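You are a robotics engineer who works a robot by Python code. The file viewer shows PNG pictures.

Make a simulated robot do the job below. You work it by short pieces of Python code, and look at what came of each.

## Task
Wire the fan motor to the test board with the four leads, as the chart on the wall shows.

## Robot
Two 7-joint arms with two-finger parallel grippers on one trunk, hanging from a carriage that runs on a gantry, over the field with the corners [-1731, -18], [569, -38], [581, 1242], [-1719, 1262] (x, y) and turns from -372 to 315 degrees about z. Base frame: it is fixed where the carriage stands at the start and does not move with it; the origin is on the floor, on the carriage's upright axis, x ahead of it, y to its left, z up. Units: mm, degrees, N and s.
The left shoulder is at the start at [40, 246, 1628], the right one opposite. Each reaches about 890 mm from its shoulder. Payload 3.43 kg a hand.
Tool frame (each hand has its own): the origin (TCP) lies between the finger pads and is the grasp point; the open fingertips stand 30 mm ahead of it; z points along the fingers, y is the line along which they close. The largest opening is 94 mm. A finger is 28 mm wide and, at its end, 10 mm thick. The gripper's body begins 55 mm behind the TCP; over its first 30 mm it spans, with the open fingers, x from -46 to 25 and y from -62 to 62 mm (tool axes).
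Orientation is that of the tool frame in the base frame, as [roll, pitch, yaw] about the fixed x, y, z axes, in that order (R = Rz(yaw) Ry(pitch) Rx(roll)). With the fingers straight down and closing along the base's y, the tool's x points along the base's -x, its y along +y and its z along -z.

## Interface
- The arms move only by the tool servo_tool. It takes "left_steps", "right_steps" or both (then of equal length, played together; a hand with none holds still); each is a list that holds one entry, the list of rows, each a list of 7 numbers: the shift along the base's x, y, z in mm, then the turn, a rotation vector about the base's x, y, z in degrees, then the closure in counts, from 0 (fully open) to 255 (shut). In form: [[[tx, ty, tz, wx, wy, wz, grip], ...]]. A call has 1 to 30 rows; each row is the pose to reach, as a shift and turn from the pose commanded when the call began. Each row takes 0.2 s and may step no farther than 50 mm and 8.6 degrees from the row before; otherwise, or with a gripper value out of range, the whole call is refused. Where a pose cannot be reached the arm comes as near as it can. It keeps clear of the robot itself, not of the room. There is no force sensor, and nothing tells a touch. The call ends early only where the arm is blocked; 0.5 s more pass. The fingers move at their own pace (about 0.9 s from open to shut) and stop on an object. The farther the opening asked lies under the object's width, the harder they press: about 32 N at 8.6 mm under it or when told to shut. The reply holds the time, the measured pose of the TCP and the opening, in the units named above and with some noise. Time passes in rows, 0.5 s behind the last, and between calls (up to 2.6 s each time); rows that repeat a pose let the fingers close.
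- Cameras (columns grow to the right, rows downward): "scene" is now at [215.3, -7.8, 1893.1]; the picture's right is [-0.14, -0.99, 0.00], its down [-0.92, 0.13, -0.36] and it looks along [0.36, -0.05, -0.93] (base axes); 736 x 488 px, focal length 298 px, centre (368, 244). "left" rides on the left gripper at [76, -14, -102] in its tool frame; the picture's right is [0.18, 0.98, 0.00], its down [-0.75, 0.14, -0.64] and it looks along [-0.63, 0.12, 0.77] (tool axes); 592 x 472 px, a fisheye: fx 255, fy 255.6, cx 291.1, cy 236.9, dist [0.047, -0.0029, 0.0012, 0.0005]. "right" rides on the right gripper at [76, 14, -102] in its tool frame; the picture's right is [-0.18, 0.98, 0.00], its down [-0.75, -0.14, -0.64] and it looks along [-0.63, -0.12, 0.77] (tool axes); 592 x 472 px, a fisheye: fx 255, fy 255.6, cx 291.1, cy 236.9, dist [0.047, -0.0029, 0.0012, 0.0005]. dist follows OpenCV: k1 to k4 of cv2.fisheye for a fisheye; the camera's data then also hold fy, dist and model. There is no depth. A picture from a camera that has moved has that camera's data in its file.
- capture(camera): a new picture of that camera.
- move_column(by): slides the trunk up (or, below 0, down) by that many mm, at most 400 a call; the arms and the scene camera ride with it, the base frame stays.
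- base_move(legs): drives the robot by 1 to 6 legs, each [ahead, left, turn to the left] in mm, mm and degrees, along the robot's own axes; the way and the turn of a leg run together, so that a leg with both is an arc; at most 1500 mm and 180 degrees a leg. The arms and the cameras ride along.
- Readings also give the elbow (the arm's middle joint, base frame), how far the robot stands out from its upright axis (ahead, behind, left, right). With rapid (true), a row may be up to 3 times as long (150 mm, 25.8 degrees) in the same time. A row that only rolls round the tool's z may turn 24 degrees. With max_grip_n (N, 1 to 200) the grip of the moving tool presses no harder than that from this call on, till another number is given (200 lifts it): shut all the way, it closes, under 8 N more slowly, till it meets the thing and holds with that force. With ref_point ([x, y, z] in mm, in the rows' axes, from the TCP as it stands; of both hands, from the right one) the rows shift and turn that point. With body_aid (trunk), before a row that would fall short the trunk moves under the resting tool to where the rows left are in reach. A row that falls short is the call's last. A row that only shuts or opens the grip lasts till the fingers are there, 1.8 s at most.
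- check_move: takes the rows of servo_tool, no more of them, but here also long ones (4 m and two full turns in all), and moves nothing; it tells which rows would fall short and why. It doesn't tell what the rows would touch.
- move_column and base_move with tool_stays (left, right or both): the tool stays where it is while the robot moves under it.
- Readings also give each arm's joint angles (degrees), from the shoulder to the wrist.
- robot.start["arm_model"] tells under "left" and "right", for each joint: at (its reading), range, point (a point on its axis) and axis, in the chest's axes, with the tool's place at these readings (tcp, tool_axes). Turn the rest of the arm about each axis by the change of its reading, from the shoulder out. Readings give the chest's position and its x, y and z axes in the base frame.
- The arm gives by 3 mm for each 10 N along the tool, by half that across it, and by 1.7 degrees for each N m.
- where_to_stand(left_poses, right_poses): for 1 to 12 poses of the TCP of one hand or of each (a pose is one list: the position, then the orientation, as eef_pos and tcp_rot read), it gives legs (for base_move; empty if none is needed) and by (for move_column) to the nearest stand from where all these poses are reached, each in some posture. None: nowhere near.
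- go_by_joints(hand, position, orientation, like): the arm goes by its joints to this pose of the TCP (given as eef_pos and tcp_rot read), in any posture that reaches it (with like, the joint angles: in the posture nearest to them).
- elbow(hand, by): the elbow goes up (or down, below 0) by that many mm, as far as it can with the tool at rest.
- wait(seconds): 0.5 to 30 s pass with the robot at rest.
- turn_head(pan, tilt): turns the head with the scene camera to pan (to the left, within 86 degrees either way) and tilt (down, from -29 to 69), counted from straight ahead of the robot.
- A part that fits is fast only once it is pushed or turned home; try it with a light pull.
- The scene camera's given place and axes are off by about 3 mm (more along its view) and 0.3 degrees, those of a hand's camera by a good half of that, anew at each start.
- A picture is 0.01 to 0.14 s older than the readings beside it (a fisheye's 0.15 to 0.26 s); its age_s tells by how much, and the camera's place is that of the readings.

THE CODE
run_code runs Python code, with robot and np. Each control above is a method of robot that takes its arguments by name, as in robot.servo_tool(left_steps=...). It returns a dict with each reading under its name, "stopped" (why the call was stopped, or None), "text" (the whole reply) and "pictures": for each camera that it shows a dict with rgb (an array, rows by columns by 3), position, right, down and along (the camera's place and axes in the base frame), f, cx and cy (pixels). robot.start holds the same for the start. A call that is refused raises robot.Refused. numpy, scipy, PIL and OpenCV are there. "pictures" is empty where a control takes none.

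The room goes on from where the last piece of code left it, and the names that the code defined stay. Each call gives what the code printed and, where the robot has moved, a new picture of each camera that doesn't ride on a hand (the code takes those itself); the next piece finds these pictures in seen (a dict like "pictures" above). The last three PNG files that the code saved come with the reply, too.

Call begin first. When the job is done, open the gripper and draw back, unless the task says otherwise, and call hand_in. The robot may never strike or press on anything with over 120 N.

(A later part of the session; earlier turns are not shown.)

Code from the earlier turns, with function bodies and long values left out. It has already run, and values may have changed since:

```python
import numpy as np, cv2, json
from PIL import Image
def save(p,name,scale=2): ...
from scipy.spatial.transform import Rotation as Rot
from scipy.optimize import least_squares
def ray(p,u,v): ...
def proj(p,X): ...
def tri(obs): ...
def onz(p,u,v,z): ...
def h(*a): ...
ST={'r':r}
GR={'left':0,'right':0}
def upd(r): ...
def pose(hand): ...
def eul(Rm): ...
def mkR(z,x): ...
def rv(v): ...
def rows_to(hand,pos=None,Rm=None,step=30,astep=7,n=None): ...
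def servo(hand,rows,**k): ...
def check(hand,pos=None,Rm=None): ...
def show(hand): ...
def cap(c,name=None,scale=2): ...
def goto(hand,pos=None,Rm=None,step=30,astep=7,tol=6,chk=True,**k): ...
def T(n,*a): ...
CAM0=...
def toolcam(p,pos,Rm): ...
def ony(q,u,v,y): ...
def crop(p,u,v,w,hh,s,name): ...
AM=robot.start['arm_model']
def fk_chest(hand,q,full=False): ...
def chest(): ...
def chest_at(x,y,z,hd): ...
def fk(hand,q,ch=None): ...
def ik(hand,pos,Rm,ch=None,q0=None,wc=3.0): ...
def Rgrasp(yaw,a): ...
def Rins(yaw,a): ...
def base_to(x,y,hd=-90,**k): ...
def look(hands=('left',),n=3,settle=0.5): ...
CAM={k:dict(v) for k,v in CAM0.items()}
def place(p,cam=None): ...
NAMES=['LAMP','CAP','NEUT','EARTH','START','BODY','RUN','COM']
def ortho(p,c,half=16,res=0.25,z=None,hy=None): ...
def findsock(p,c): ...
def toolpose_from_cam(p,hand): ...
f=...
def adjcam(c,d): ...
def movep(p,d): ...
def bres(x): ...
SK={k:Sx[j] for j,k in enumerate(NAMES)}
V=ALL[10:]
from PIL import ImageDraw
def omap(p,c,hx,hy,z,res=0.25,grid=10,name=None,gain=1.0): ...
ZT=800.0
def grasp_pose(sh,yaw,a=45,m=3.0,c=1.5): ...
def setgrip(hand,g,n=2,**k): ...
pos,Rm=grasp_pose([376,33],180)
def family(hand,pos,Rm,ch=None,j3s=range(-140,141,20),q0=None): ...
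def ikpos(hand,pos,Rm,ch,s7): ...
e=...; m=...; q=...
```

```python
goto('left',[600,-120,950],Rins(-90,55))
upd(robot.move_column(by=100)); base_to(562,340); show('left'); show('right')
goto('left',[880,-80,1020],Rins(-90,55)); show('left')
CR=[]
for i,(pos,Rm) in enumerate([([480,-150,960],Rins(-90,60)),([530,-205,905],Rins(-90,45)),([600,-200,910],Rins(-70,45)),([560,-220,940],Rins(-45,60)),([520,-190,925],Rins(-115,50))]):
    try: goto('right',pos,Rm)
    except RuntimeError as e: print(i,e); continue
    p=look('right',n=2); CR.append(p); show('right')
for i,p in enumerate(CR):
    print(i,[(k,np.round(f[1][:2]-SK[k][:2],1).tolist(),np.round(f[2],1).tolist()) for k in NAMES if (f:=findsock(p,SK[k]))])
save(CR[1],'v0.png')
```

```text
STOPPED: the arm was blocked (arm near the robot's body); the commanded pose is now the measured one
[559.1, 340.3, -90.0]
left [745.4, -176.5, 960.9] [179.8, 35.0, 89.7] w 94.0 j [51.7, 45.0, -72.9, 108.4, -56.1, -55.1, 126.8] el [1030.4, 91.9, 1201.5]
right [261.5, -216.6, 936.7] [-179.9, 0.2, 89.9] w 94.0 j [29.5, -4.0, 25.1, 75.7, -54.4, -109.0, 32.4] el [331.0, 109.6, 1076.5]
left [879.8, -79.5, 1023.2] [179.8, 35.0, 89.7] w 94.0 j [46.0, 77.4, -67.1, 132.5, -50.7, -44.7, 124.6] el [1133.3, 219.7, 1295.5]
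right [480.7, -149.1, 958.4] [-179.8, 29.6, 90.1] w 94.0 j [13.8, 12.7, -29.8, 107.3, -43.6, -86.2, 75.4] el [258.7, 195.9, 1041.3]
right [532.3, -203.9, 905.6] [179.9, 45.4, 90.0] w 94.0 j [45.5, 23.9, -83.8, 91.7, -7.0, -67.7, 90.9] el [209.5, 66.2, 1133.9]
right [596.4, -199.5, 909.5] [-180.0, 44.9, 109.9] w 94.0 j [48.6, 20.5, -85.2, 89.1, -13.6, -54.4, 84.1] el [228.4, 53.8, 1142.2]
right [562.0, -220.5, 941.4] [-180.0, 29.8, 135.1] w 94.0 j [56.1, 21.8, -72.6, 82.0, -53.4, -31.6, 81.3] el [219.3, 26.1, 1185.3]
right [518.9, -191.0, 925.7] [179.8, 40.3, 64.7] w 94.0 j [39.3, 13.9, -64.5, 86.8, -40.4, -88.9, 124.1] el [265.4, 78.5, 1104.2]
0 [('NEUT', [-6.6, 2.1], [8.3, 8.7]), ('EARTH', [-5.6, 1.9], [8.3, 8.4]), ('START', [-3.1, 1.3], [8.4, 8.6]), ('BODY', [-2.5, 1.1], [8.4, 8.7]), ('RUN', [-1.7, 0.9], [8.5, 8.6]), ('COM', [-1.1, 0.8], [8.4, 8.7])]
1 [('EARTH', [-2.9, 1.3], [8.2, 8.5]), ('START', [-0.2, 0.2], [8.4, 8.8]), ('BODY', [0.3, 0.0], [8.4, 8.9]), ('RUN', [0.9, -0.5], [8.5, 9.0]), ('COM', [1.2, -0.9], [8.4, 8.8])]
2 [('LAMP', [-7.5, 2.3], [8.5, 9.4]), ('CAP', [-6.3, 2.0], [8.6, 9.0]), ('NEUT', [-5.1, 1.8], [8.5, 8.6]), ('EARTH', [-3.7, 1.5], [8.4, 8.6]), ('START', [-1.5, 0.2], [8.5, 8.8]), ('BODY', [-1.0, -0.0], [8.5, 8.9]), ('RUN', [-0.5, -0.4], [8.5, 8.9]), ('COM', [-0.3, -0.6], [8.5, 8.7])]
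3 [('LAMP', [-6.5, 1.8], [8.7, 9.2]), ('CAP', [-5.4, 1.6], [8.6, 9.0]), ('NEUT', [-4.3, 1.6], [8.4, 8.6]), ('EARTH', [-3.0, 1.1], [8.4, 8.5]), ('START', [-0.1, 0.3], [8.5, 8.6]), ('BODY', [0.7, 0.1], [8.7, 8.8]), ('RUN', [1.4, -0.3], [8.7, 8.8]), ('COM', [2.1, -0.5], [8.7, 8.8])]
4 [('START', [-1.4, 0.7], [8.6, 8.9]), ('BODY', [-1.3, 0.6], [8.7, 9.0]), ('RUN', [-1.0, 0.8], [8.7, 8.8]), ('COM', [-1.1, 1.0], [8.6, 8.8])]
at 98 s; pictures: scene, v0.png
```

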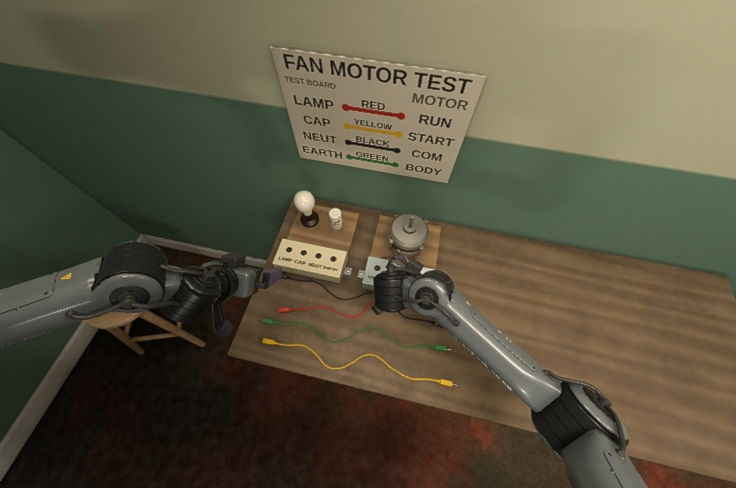

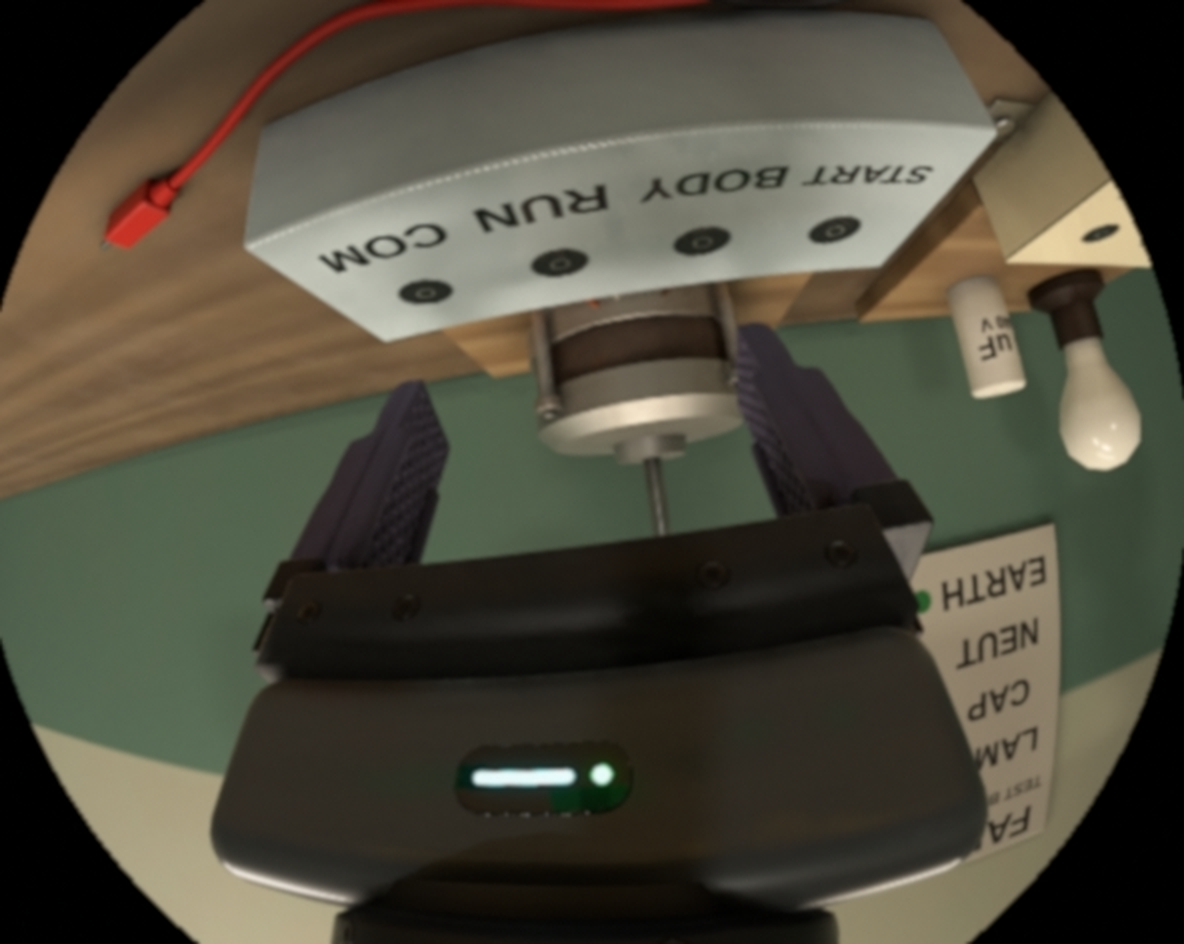

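```python
OBR=[]
for i,p in enumerate(CR):
    for j,k in enumerate(NAMES):
        f=findsock(p,SK[k])
        if f and f[2][1]-f[2][0]<0.55: OBR.append((i,k,f[0]))
def bres(x):
    cam=adjcam(CAM0['right'],x[:6]); D=x[6:].reshape(-1,6)
    ps=[place(movep(p,D[i]),cam) for i,p in enumerate(CR)]
    r=[(proj(ps[i],SK[k])-uv)/0.08 for i,k,uv in OBR]
    return np.r_[np.ravel(r),x[:3]/1.5,x[3:6]/0.2,(D[:,:3]/0.45).ravel(),(D[:,3:]/0.08).ravel()]
o=least_squares(bres,np.zeros(6+6*len(CR))); x=o.x; cov=np.linalg.inv(o.jac.T@o.jac)
print('cam',x[:6],np.sqrt(np.diag(cov))[:6]); print(x[6:].reshape(-1,6)); print('rms px',np.sqrt(np.mean(o.fun[:2*len(OBR)]**2))*.08)
CAM['right']=adjcam(CAM0['right'],x[:6]); print(CAM['right']['position'],CAM['left']['position'])
r=upd(robot.move_column(by=90)); print(r['text'])
```

```text
cam [ 1.08  0.57 -1.71 -0.02 -0.21  0.16] [0.34 0.24 0.23 0.05 0.09 0.04]
[[ 0.61  0.49  0.52  0.01 -0.06  0.06]
 [-1.22  0.22 -0.11  0.01 -0.02 -0.08]
 [ 1.   -0.38 -0.05 -0.01  0.01 -0.05]
 [-1.55  0.16  0.94  0.01  0.03 -0.11]
 [ 0.2  -1.53 -0.88 -0.06  0.06  0.15]]
rms px 0.0614446744713196
[  78.42   14.19 -105.9 ] [  77.1   -13.96 -102.09]
clock: 99.5
left_eef_pos: [880.1, -78.3, 1110.2]
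left_tcp_rot: [179.8, 34.8, 89.6]
left_grip_width: 94.0
left_joint angles: [47.7, 77.6, -69.1, 132.5, -50.3, -44.6, 124.6]
left_elbow: [1136.6, 220.9, 1387.3]
right_eef_pos: [519.0, -192.5, 1015.3]
right_tcp_rot: [179.9, 40.3, 65.0]
right_grip_width: 94.0
right_joint angles: [39.5, 13.7, -64.2, 86.5, -42.8, -88.8, 126.2]
right_elbow: [262.9, 77.0, 1194.8]
trunk travel left (down, up): [-600.0, 181.0]
robot x, y, heading: [559.4, 340.2, -90.0]
stands out: [585.0, 94.0, 644.0, 377.0]
chest position: [563.5, 341.8, 1445.9]
chest axes: [[0.0007, -1.0, -0.0002], [1.0, 0.0007, 0.0], [0.0, -0.0002, 1.0]]
head pan, tilt: [11.9, 61.9]
at 99 s; pictures: scene
```

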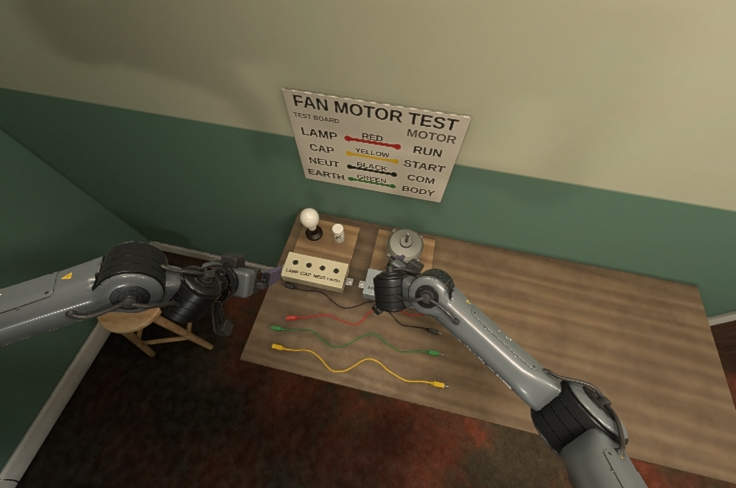

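```python
goto('right',[540,-170,930],Rins(-90,45)); setgrip('right',200); show('right')
GR['left']=230
goto('left',[800,-120,1020],Rins(-135,55)); show('left')
goto('left',[740,-140,950],Rins(180,50)); show('left')
p=look('left',n=1); save(p,'v0.png'); PR=p
def oplane(p,o,ex,ey,xr,yr,res=0.25,grid=10,name=None,gain=1.0):
    xs=np.arange(xr[0],xr[1],res); ys=np.arange(yr[0],yr[1],res); X,Y=np.meshgrid(xs,ys)
    W=np.array(o)+X[...,None]*np.array(ex)+Y[...,None]*np.array(ey); uv=proj(p,W).astype(np.float32)
    im=cv2.remap(np.asarray(p['rgb'],np.float32),uv[...,0],uv[...,1],cv2.INTER_CUBIC)
    I=Image.fromarray(np.clip(im*gain,0,255).astype(np.uint8)); d=ImageDraw.Draw(I)
    if grid:
        gxs=np.arange(np.ceil(xr[0]/grid)*grid,xr[1],grid); gys=np.arange(np.ceil(yr[0]/grid)*grid,yr[1],grid)
        for gx in gxs:
            u=(gx-xr[0])/res; d.text((u-8,0),str(int(gx)),fill=(255,255,255))
            for gy in gys:
                v=(gy-yr[0])/res; d.ellipse((u-1,v-1,u+1,v+1),fill=(0,255,255))
        for gy in gys: d.text((0,(gy-yr[0])/res-5),str(int(gy)),fill=(255,255,255))
    if name: I.save(name)
    return I
pr,Rr=p['tool']['right']
oplane(p,pr+Rr[:,1]*10,Rr[:,0],Rr[:,2],(-90,130),(-260,50),res=0.3,name='a.png',gain=1.5);
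```

```text
right [539.4, -171.0, 930.5] [-179.8, 44.9, 90.2] w 20.6 j [59.8, 16.5, -110.9, 85.1, -18.6, -63.4, 126.9] el [249.0, 21.5, 1269.9]
left [799.9, -120.4, 1020.3] [-179.7, 34.9, 45.2] w 9.6 j [43.7, 64.8, -73.6, 110.5, -34.1, -17.2, 69.3] el [1104.4, 176.5, 1327.2]
left [741.2, -140.0, 950.4] [179.8, 40.3, 0.0] w 9.6 j [53.4, 45.1, -84.2, 78.7, -45.5, 15.9, 26.9] el [1031.5, 91.4, 1291.2]
at 107 s; pictures: scene, v0.png, a.png
```

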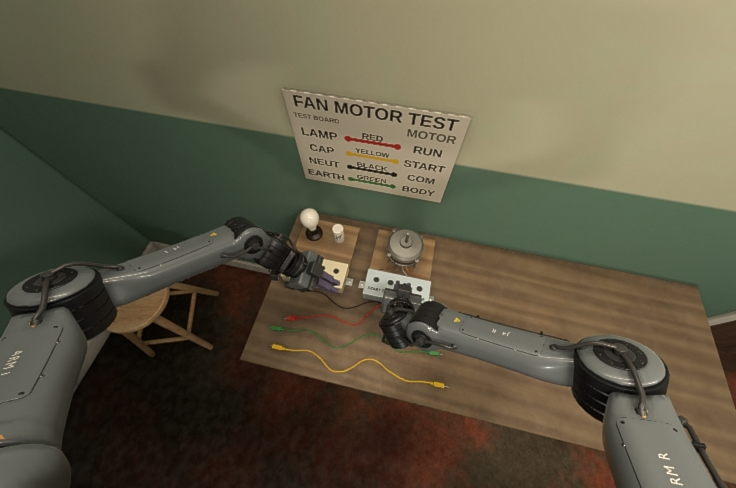

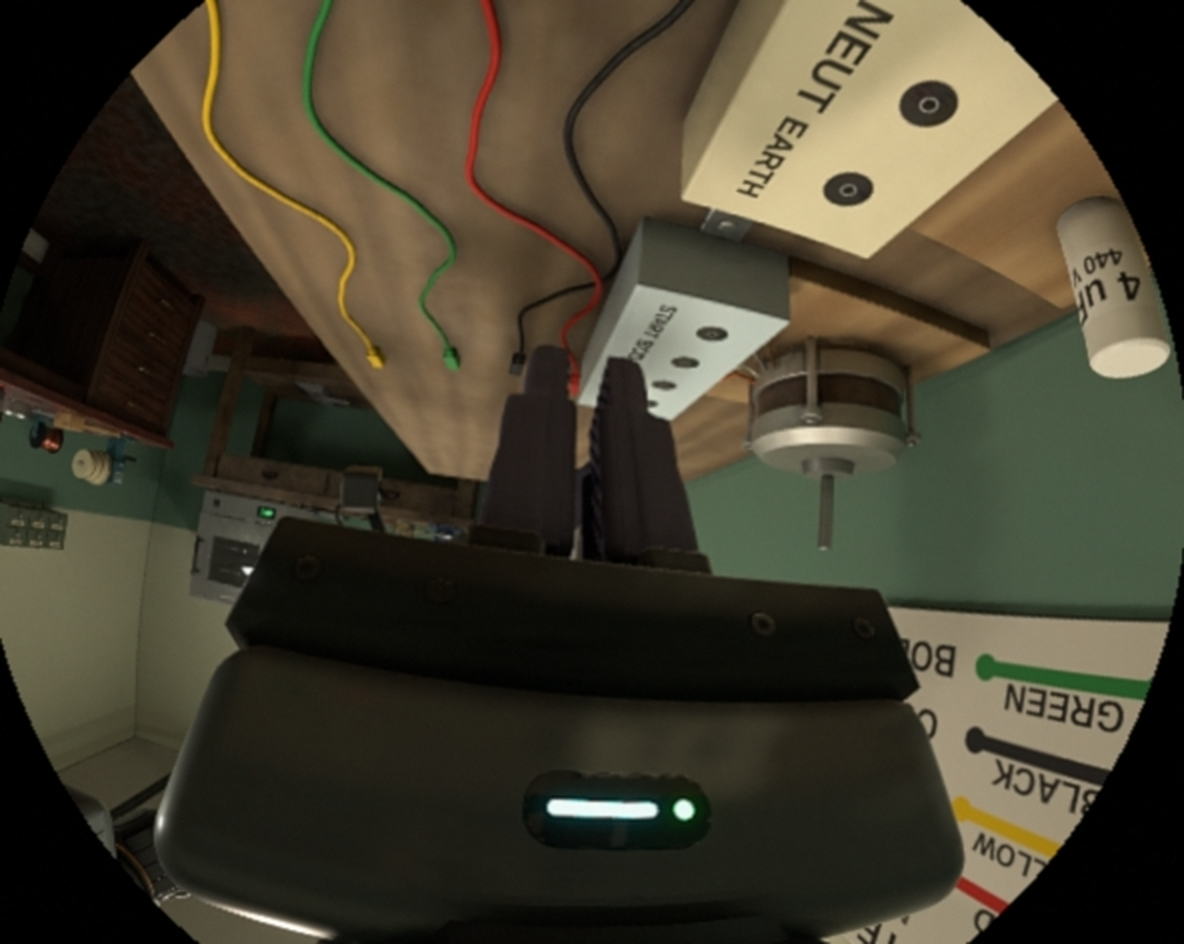

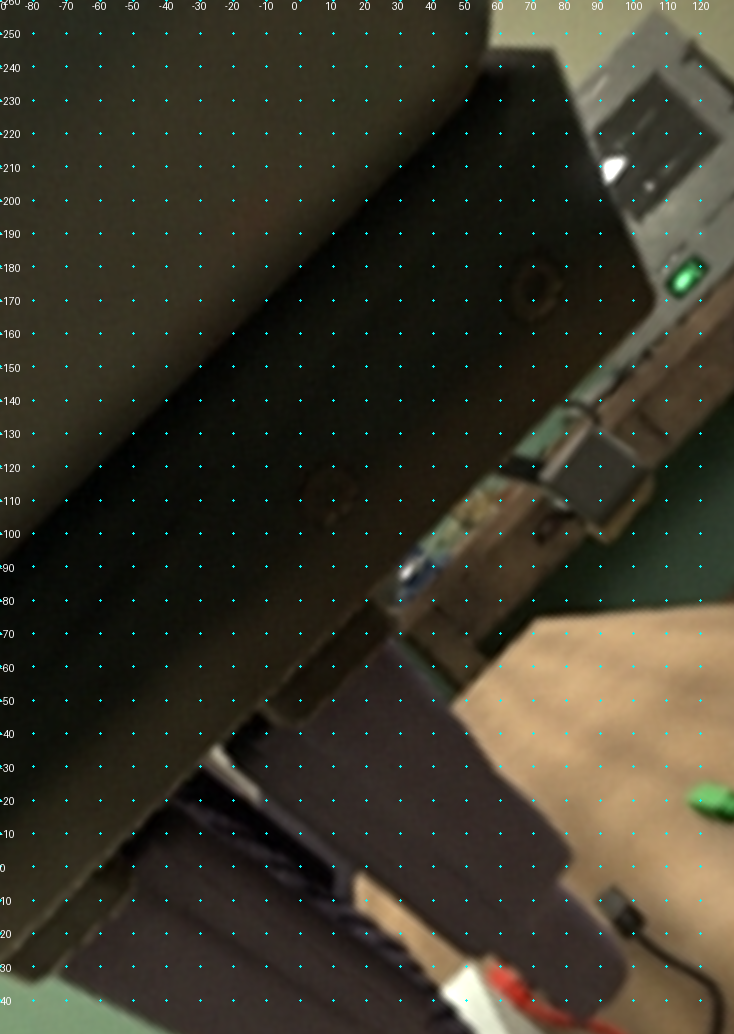

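```python
omap(V[4],[680,-100],220,90,802,res=0.35,grid=20,name='a.png')
goto('right',[400,-120,980],Rins(-90,70)); show('right')
goto('left',[760,-110,960],Rins(-130,70)); show('left')
goto('left',[740,-120,930],Rins(-90,88)); show('left')
GR['left']=195
goto('left',[730,-125,880],Rgrasp(-15,0)); show('left')
p=look('left',n=1); save(p,'v0.png'); omap(p,[730,-120],60,60,802,res=0.2,name='b.png')
```

```text
right [399.3, -121.8, 977.8] [179.8, 20.1, 90.0] w 20.6 j [55.9, 39.4, -85.0, 102.1, -63.1, -45.1, 139.5] el [128.3, 69.0, 1288.2]
left [758.7, -112.2, 959.7] [179.6, 20.0, 49.8] w 9.6 j [47.3, 49.4, -77.8, 101.7, -50.0, -30.0, 82.8] el [1046.8, 118.1, 1288.5]
left [738.7, -118.2, 928.5] [-179.6, 1.8, 90.2] w 9.6 j [49.2, 31.2, -73.4, 81.2, -75.0, -33.3, 130.1] el [959.4, 65.2, 1254.1]
left [732.2, -125.1, 880.6] [-179.9, -0.1, -15.0] w 21.6 j [60.4, 25.6, -98.7, 71.9, -61.0, -18.6, 28.6] el [926.6, 24.6, 1288.3]
at 117 s; pictures: scene, a.png, v0.png, b.png
```

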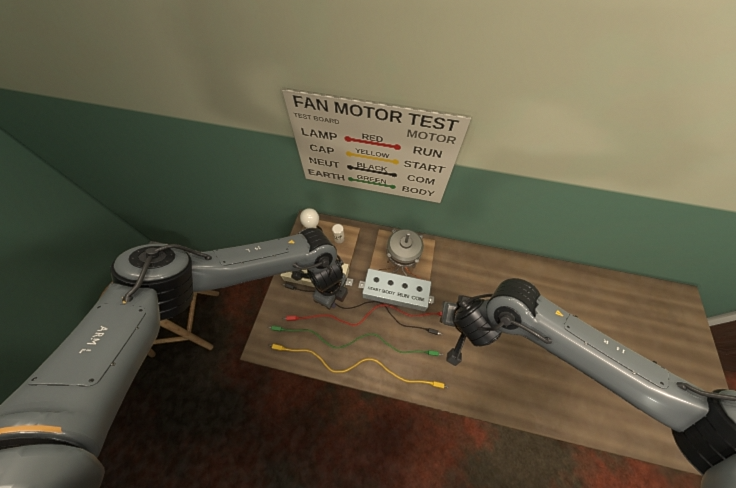

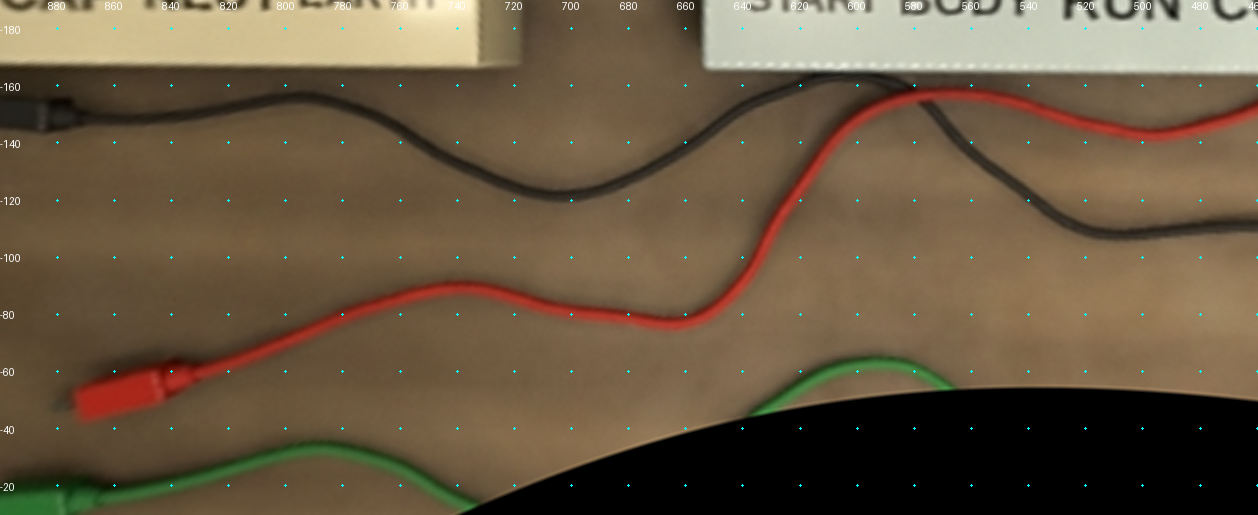

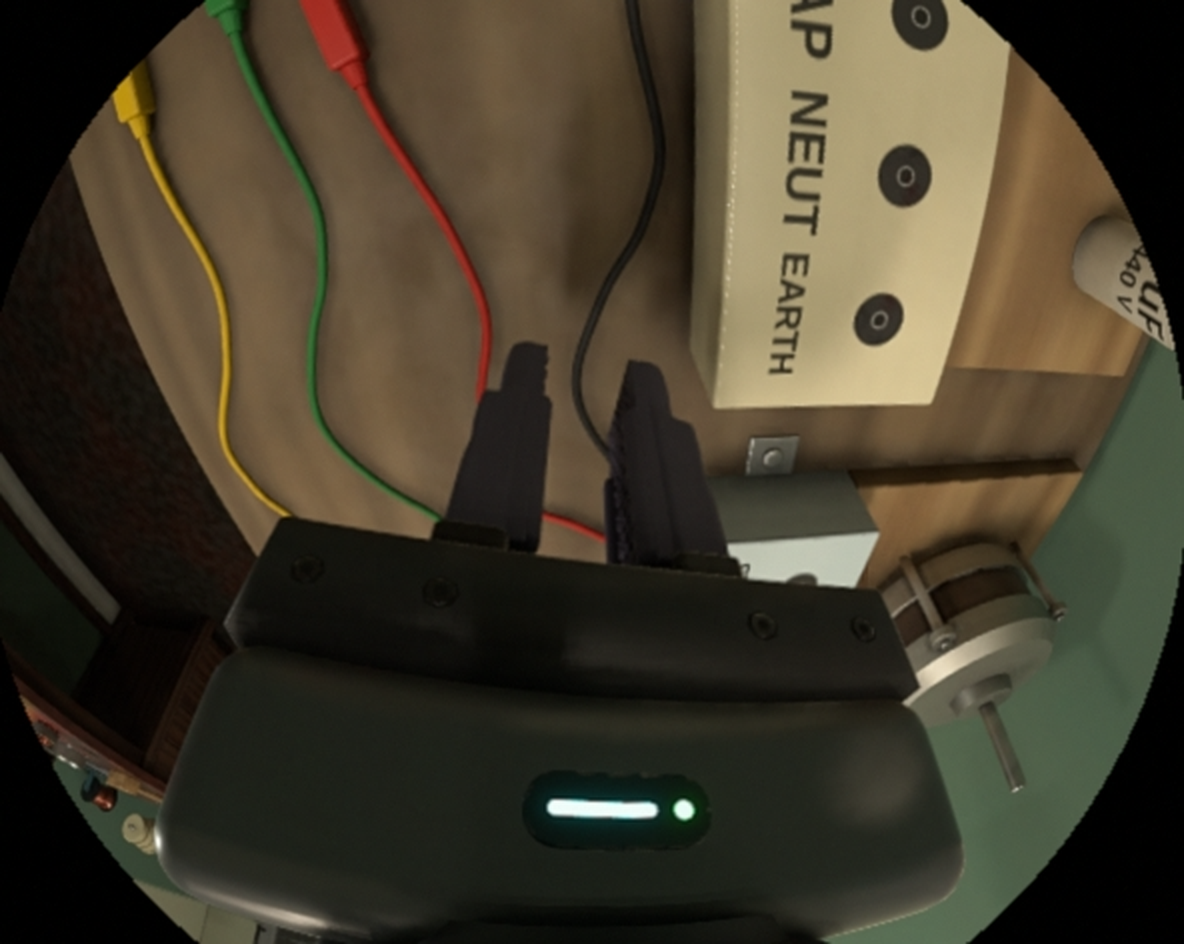

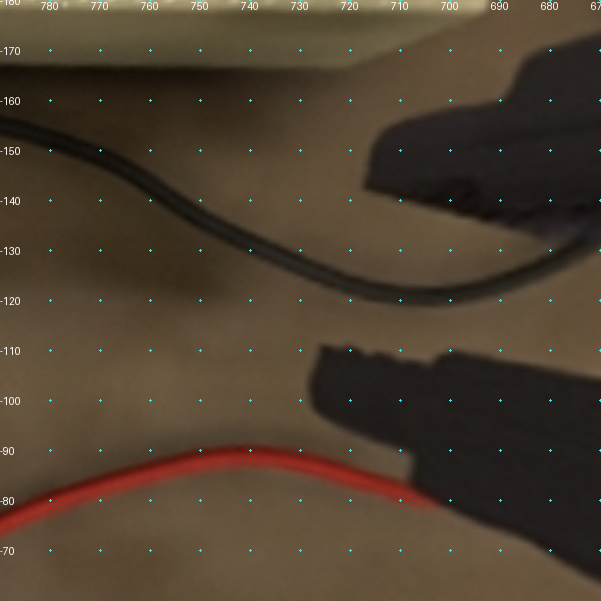

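```python
TIPZ=30.0
def grasp_pose(sh,yaw,a=45,m=3.0,c=1.0):
    Rm=Rgrasp(yaw,a); p=np.array([np.cos(np.radians(yaw)),np.sin(np.radians(yaw)),0])
    B=Rm@np.array([14,0,TIPZ]); A=Rm@np.array([-14,0,TIPZ])
    pos=np.array([sh[0],sh[1],0.])-p*m-B; pos[2]=ZT+c-A[2]
    return pos,Rm
GR['left']=210
goto('left',[729,-126,845],Rgrasp(-22,0),step=15); upd(robot.wait(seconds=0.5)); show('left')
goto('left',[729,-126,830.7],Rgrasp(-22,0),step=5); upd(robot.wait(seconds=0.5)); show('left')
setgrip('left',255,n=5,max_grip_n=15); show('left')
goto('left',[727,-122,850],step=8); show('left')
p=look('left',n=1); save(p,'v0.png')
```

```text
left [728.4, -124.9, 845.2] [-180.0, 0.1, -22.3] w 16.5 j [58.3, 22.1, -101.7, 64.5, -55.8, -16.2, 18.3] el [907.4, 28.8, 1267.6]
left [729.8, -126.8, 831.0] [-180.0, 0.1, -22.3] w 16.5 j [57.2, 20.5, -102.2, 60.8, -54.2, -15.3, 16.5] el [899.7, 28.9, 1264.7]
left [729.8, -126.8, 831.0] [180.0, 0.2, -21.7] w 3.3 j [57.1, 20.5, -102.0, 60.8, -54.2, -15.3, 16.9] el [899.7, 28.9, 1264.7]
left [725.3, -121.2, 851.7] [180.0, 0.2, -21.6] w 3.3 j [58.4, 22.9, -100.9, 66.8, -56.8, -17.4, 19.8] el [914.4, 29.0, 1272.7]
at 124 s; pictures: scene, v0.png
```

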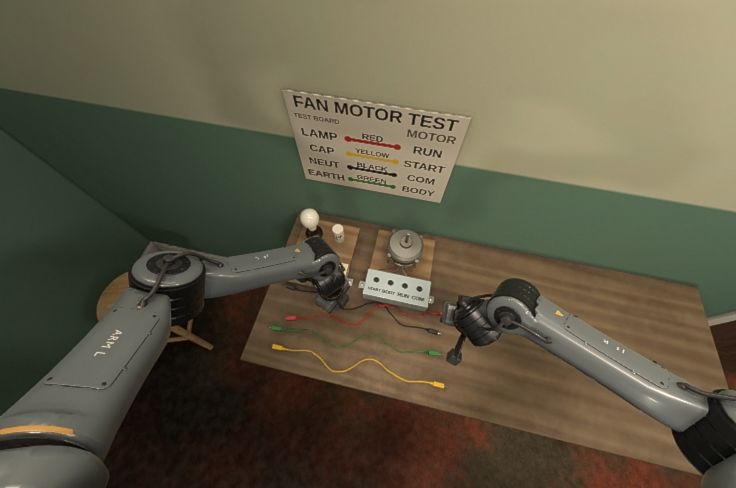

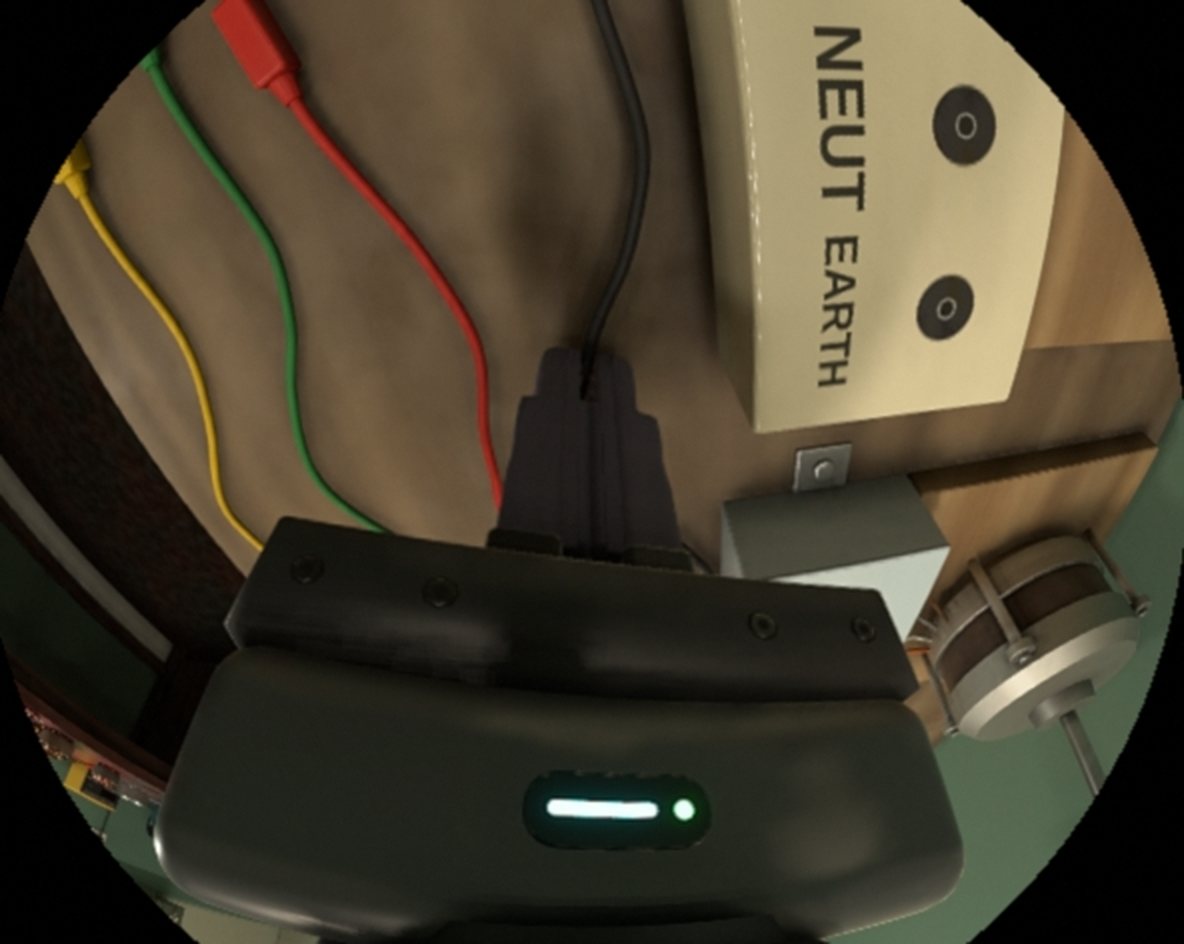

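```python
goto('left',[705,-75,852],Rgrasp(-10,0),step=10,astep=3); show('left')
goto('left',[685,-50,852],Rgrasp(-10,0),step=10,astep=3); show('left')
p=look('left',n=1); save(p,'v0.png')
s=cap('scene'); crop(s,350,310,220,160,5,'a.png');
```

```text
left [705.0, -76.2, 850.8] [179.9, 0.0, -10.4] w 3.3 j [54.4, 25.2, -97.7, 75.8, -58.5, -25.1, 35.3] el [928.2, 44.5, 1258.5]
left [685.9, -49.6, 851.6] [180.0, -0.1, -9.8] w 3.3 j [52.9, 24.6, -97.5, 80.1, -59.6, -28.7, 39.9] el [924.0, 47.7, 1250.5]
at 128 s; pictures: scene, v0.png, a.png
```

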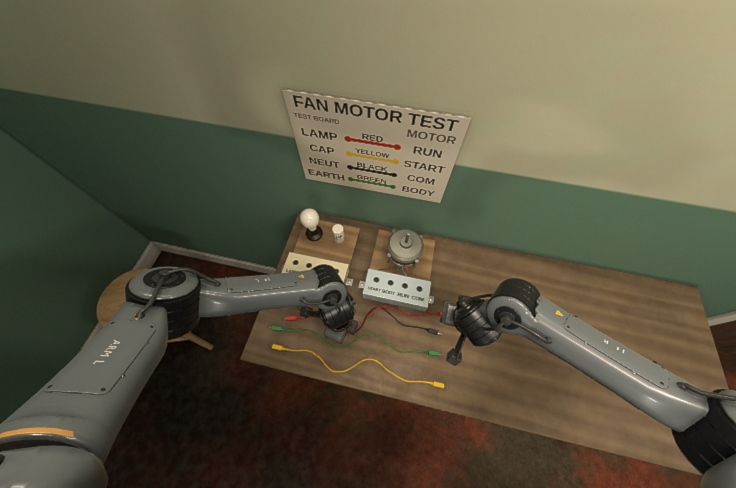

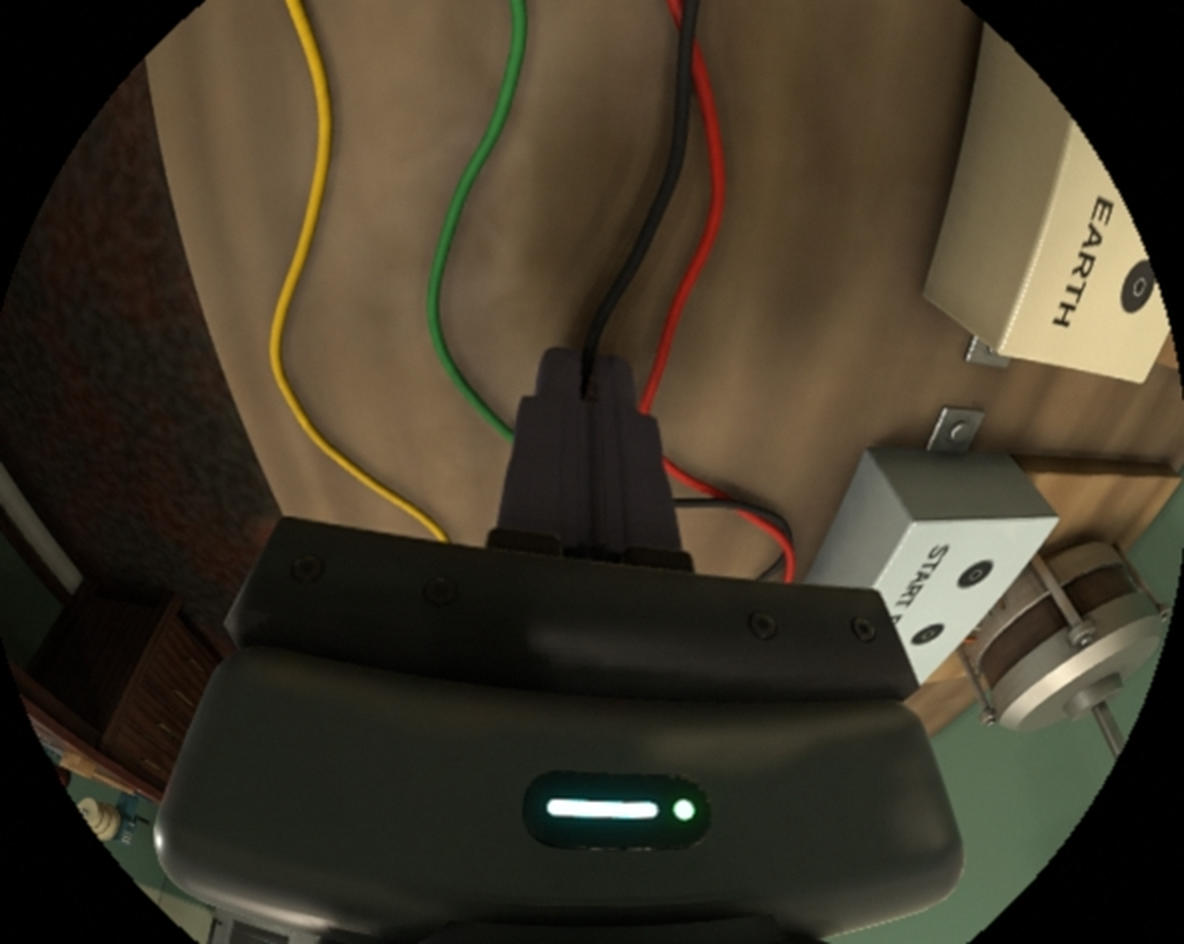

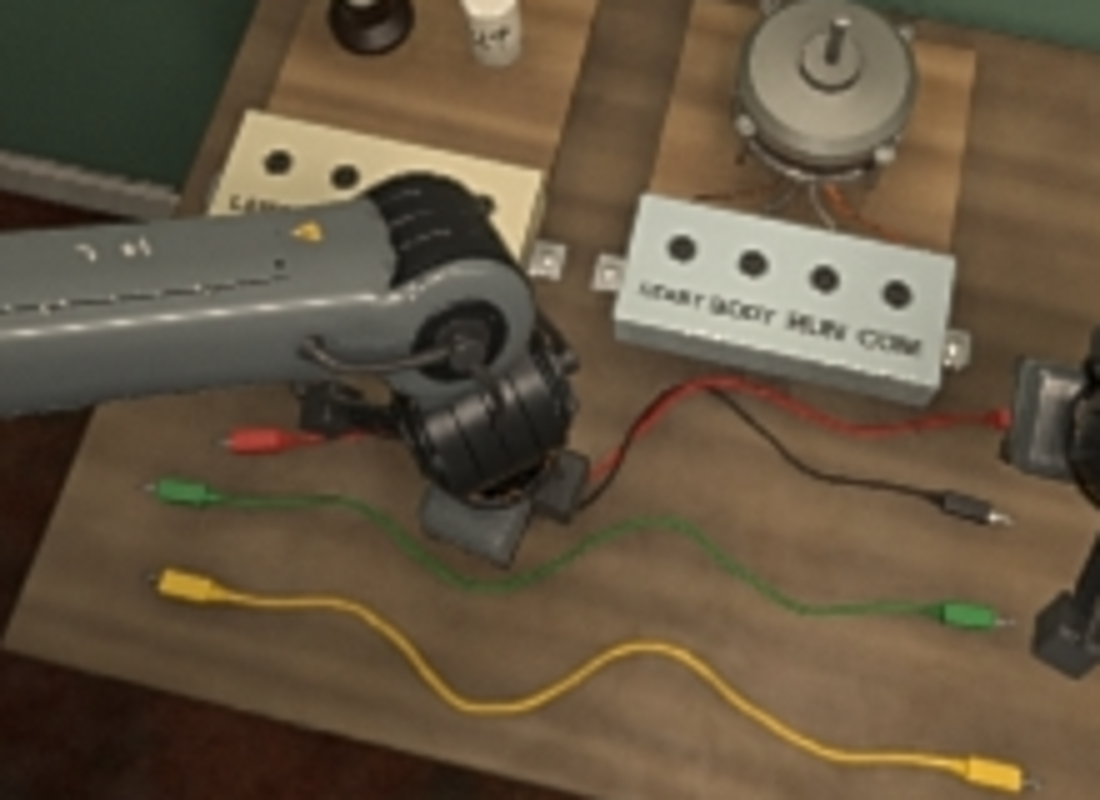

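```python
def about(hand,pt_tool,pt_world,Rm): return np.array(pt_world,float)-Rm@np.array(pt_tool,float)
Rm=Rgrasp(-5,20)
goto('left',about('left',[0,0,28],[700,-95,825],Rm),Rm,step=10,astep=3); show('left')
p=look('left',n=1); save(p,'v0.png')
s=cap('scene'); crop(s,350,310,220,160,5,'a.png');
```

```text
left [690.2, -94.7, 851.9] [179.7, -20.0, -4.9] w 3.3 j [55.9, 7.0, -101.1, 57.2, -74.3, -34.2, 50.2] el [819.6, 24.5, 1251.8]
at 131 s; pictures: scene, v0.png, a.png
```

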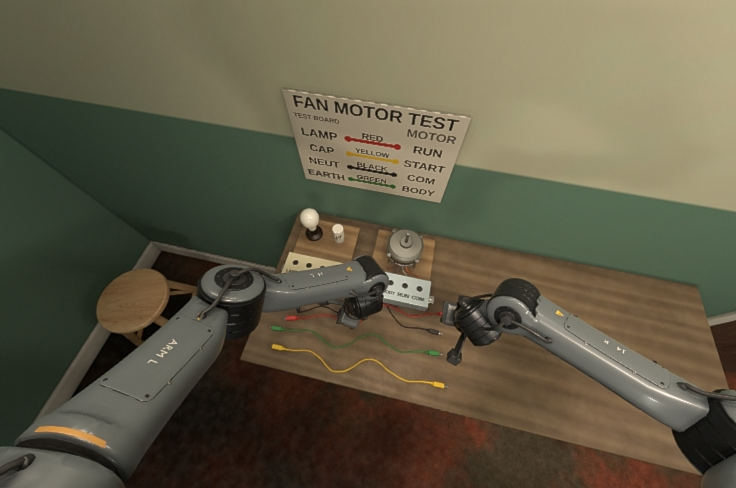

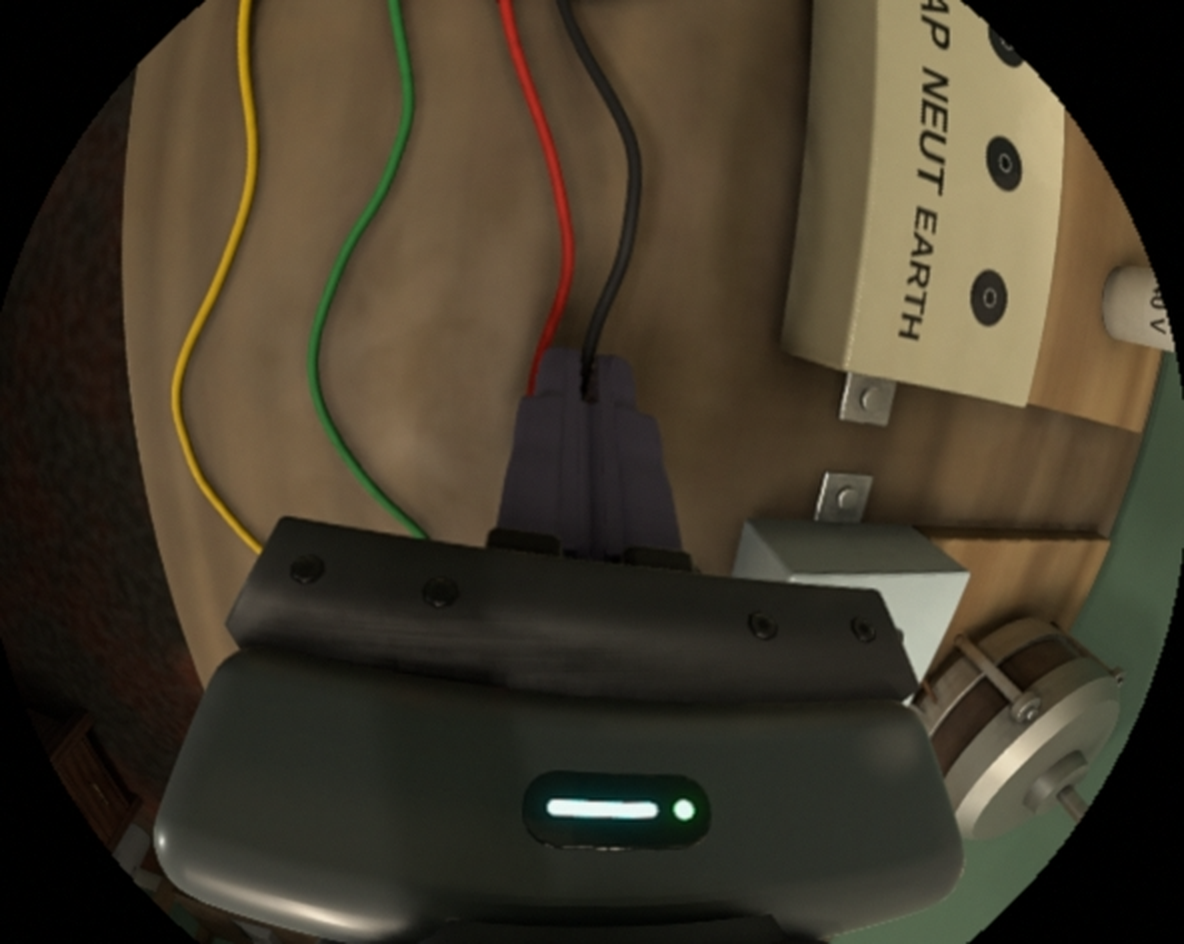

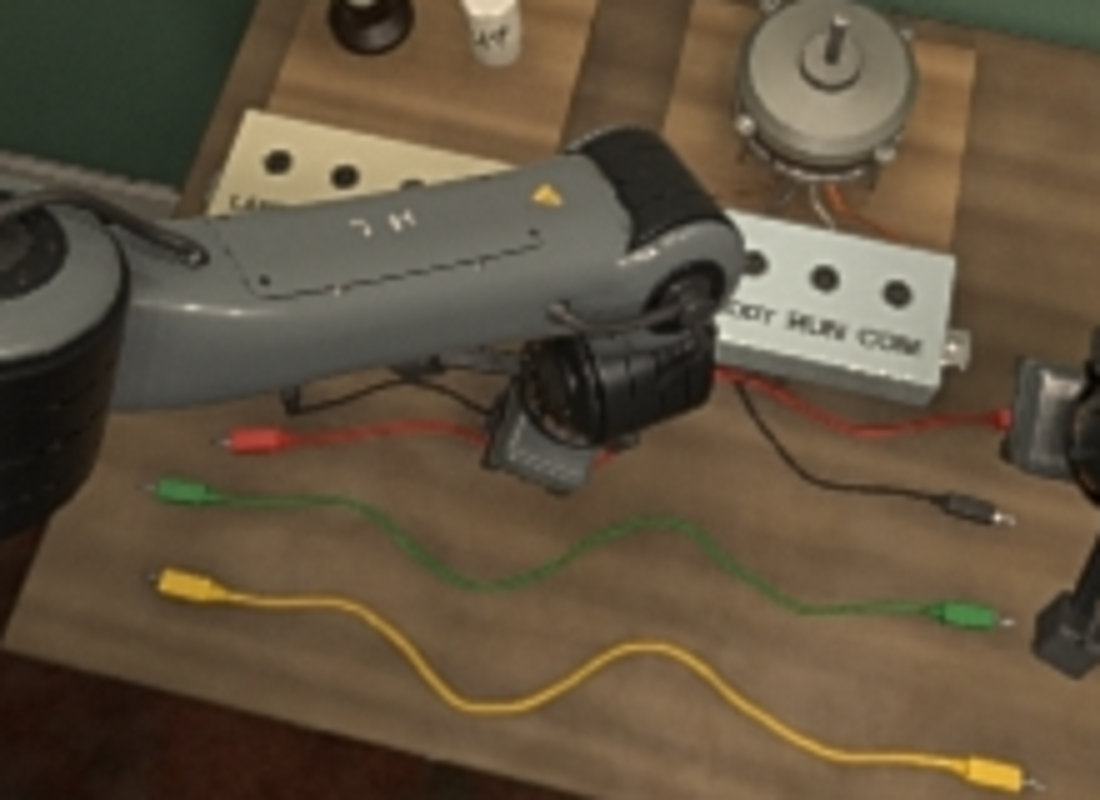

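```python
Rm=Rgrasp(-14,0)
goto('left',about('left',[0,0,28],[712,-102,812],Rm),Rm,step=8,astep=3); show('left')
goto('left',[714,-104,833],Rm,step=4); show('left')
setgrip('left',215,n=3); show('left')
goto('left',[714,-104,890],step=15)
goto('left',[790,-105,920],Rgrasp(-10,25)); show('left')
p=look('left',n=1); save(p,'v0.png'); omap(p,[820,-80],110,90,805.5,res=0.25,name='a.png')
```

```text
left [712.6, -102.4, 840.7] [-179.9, 0.0, -14.2] w 3.3 j [55.7, 22.5, -99.2, 68.5, -56.8, -21.0, 28.1] el [913.3, 34.0, 1259.3]
left [714.2, -102.4, 833.2] [-179.9, -0.1, -14.2] w 3.3 j [55.1, 21.9, -99.5, 66.7, -55.9, -20.6, 27.0] el [905.1, 37.6, 1257.6]
left [714.0, -102.5, 833.3] [-179.9, -0.1, -13.8] w 14.3 j [55.1, 21.9, -99.3, 66.7, -55.9, -20.7, 27.3] el [906.8, 38.6, 1258.4]
left [790.1, -106.1, 923.0] [-180.0, -24.8, -10.2] w 14.3 j [67.4, 21.2, -108.7, 78.2, -80.0, -31.2, 54.4] el [904.0, 2.9, 1311.9]
at 138 s; pictures: scene, v0.png, a.png
```

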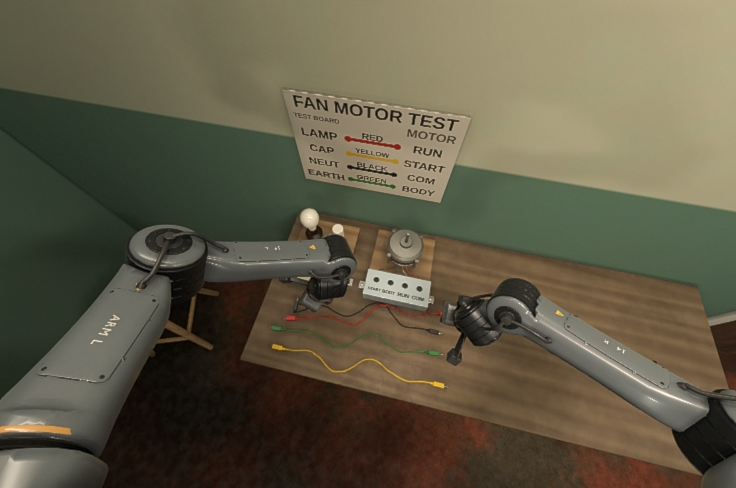

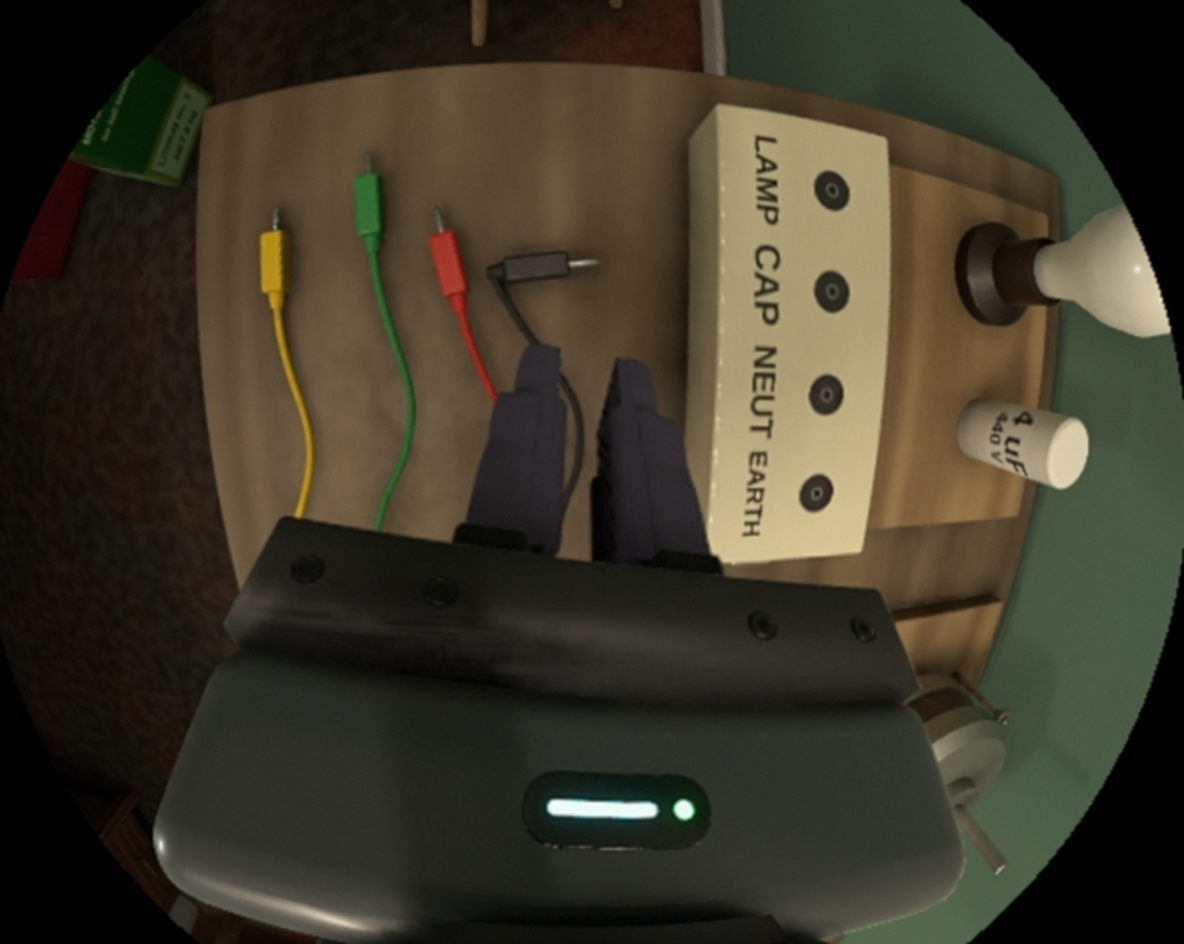

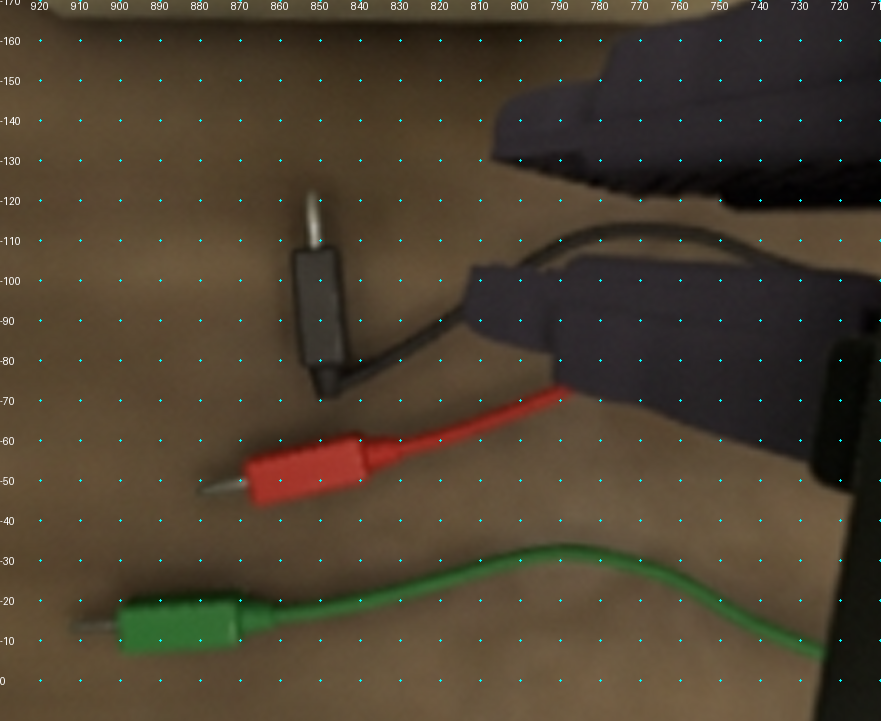

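```python
GR['left']=200
goto('left',[840,-104,915],Rgrasp(-50,0)); show('left')
goto('left',[851.5,-103,870],Rgrasp(-85,0)); show('left')
p=look('left',n=1); save(p,'v0.png'); omap(p,[850,-95],50,50,805.5,res=0.125,name='a.png',gain=1.5)
for a in (35,40,45):
    pg,Rg=grasp_pose([880,-106],-10,a); print(a,pg,check('left',pg,Rg))
```

```text
left [840.8, -105.4, 914.3] [179.7, -0.1, -49.7] w 20.3 j [72.1, 41.8, -113.7, 86.9, -53.3, -11.5, -5.6] el [1014.4, 48.9, 1352.8]
left [853.0, -103.1, 869.9] [-179.7, -0.1, -85.1] w 20.3 j [72.0, 36.7, -123.9, 79.9, -44.0, -7.4, -40.3] el [991.4, 32.6, 1341.7]
35 [ 848.81 -100.5   833.6 ] every row is in reach
40 [ 847.49 -100.27  832.98] every row is in reach
45 [ 846.41 -100.08  832.11] every row is in reach
at 142 s; pictures: scene, v0.png, a.png
```

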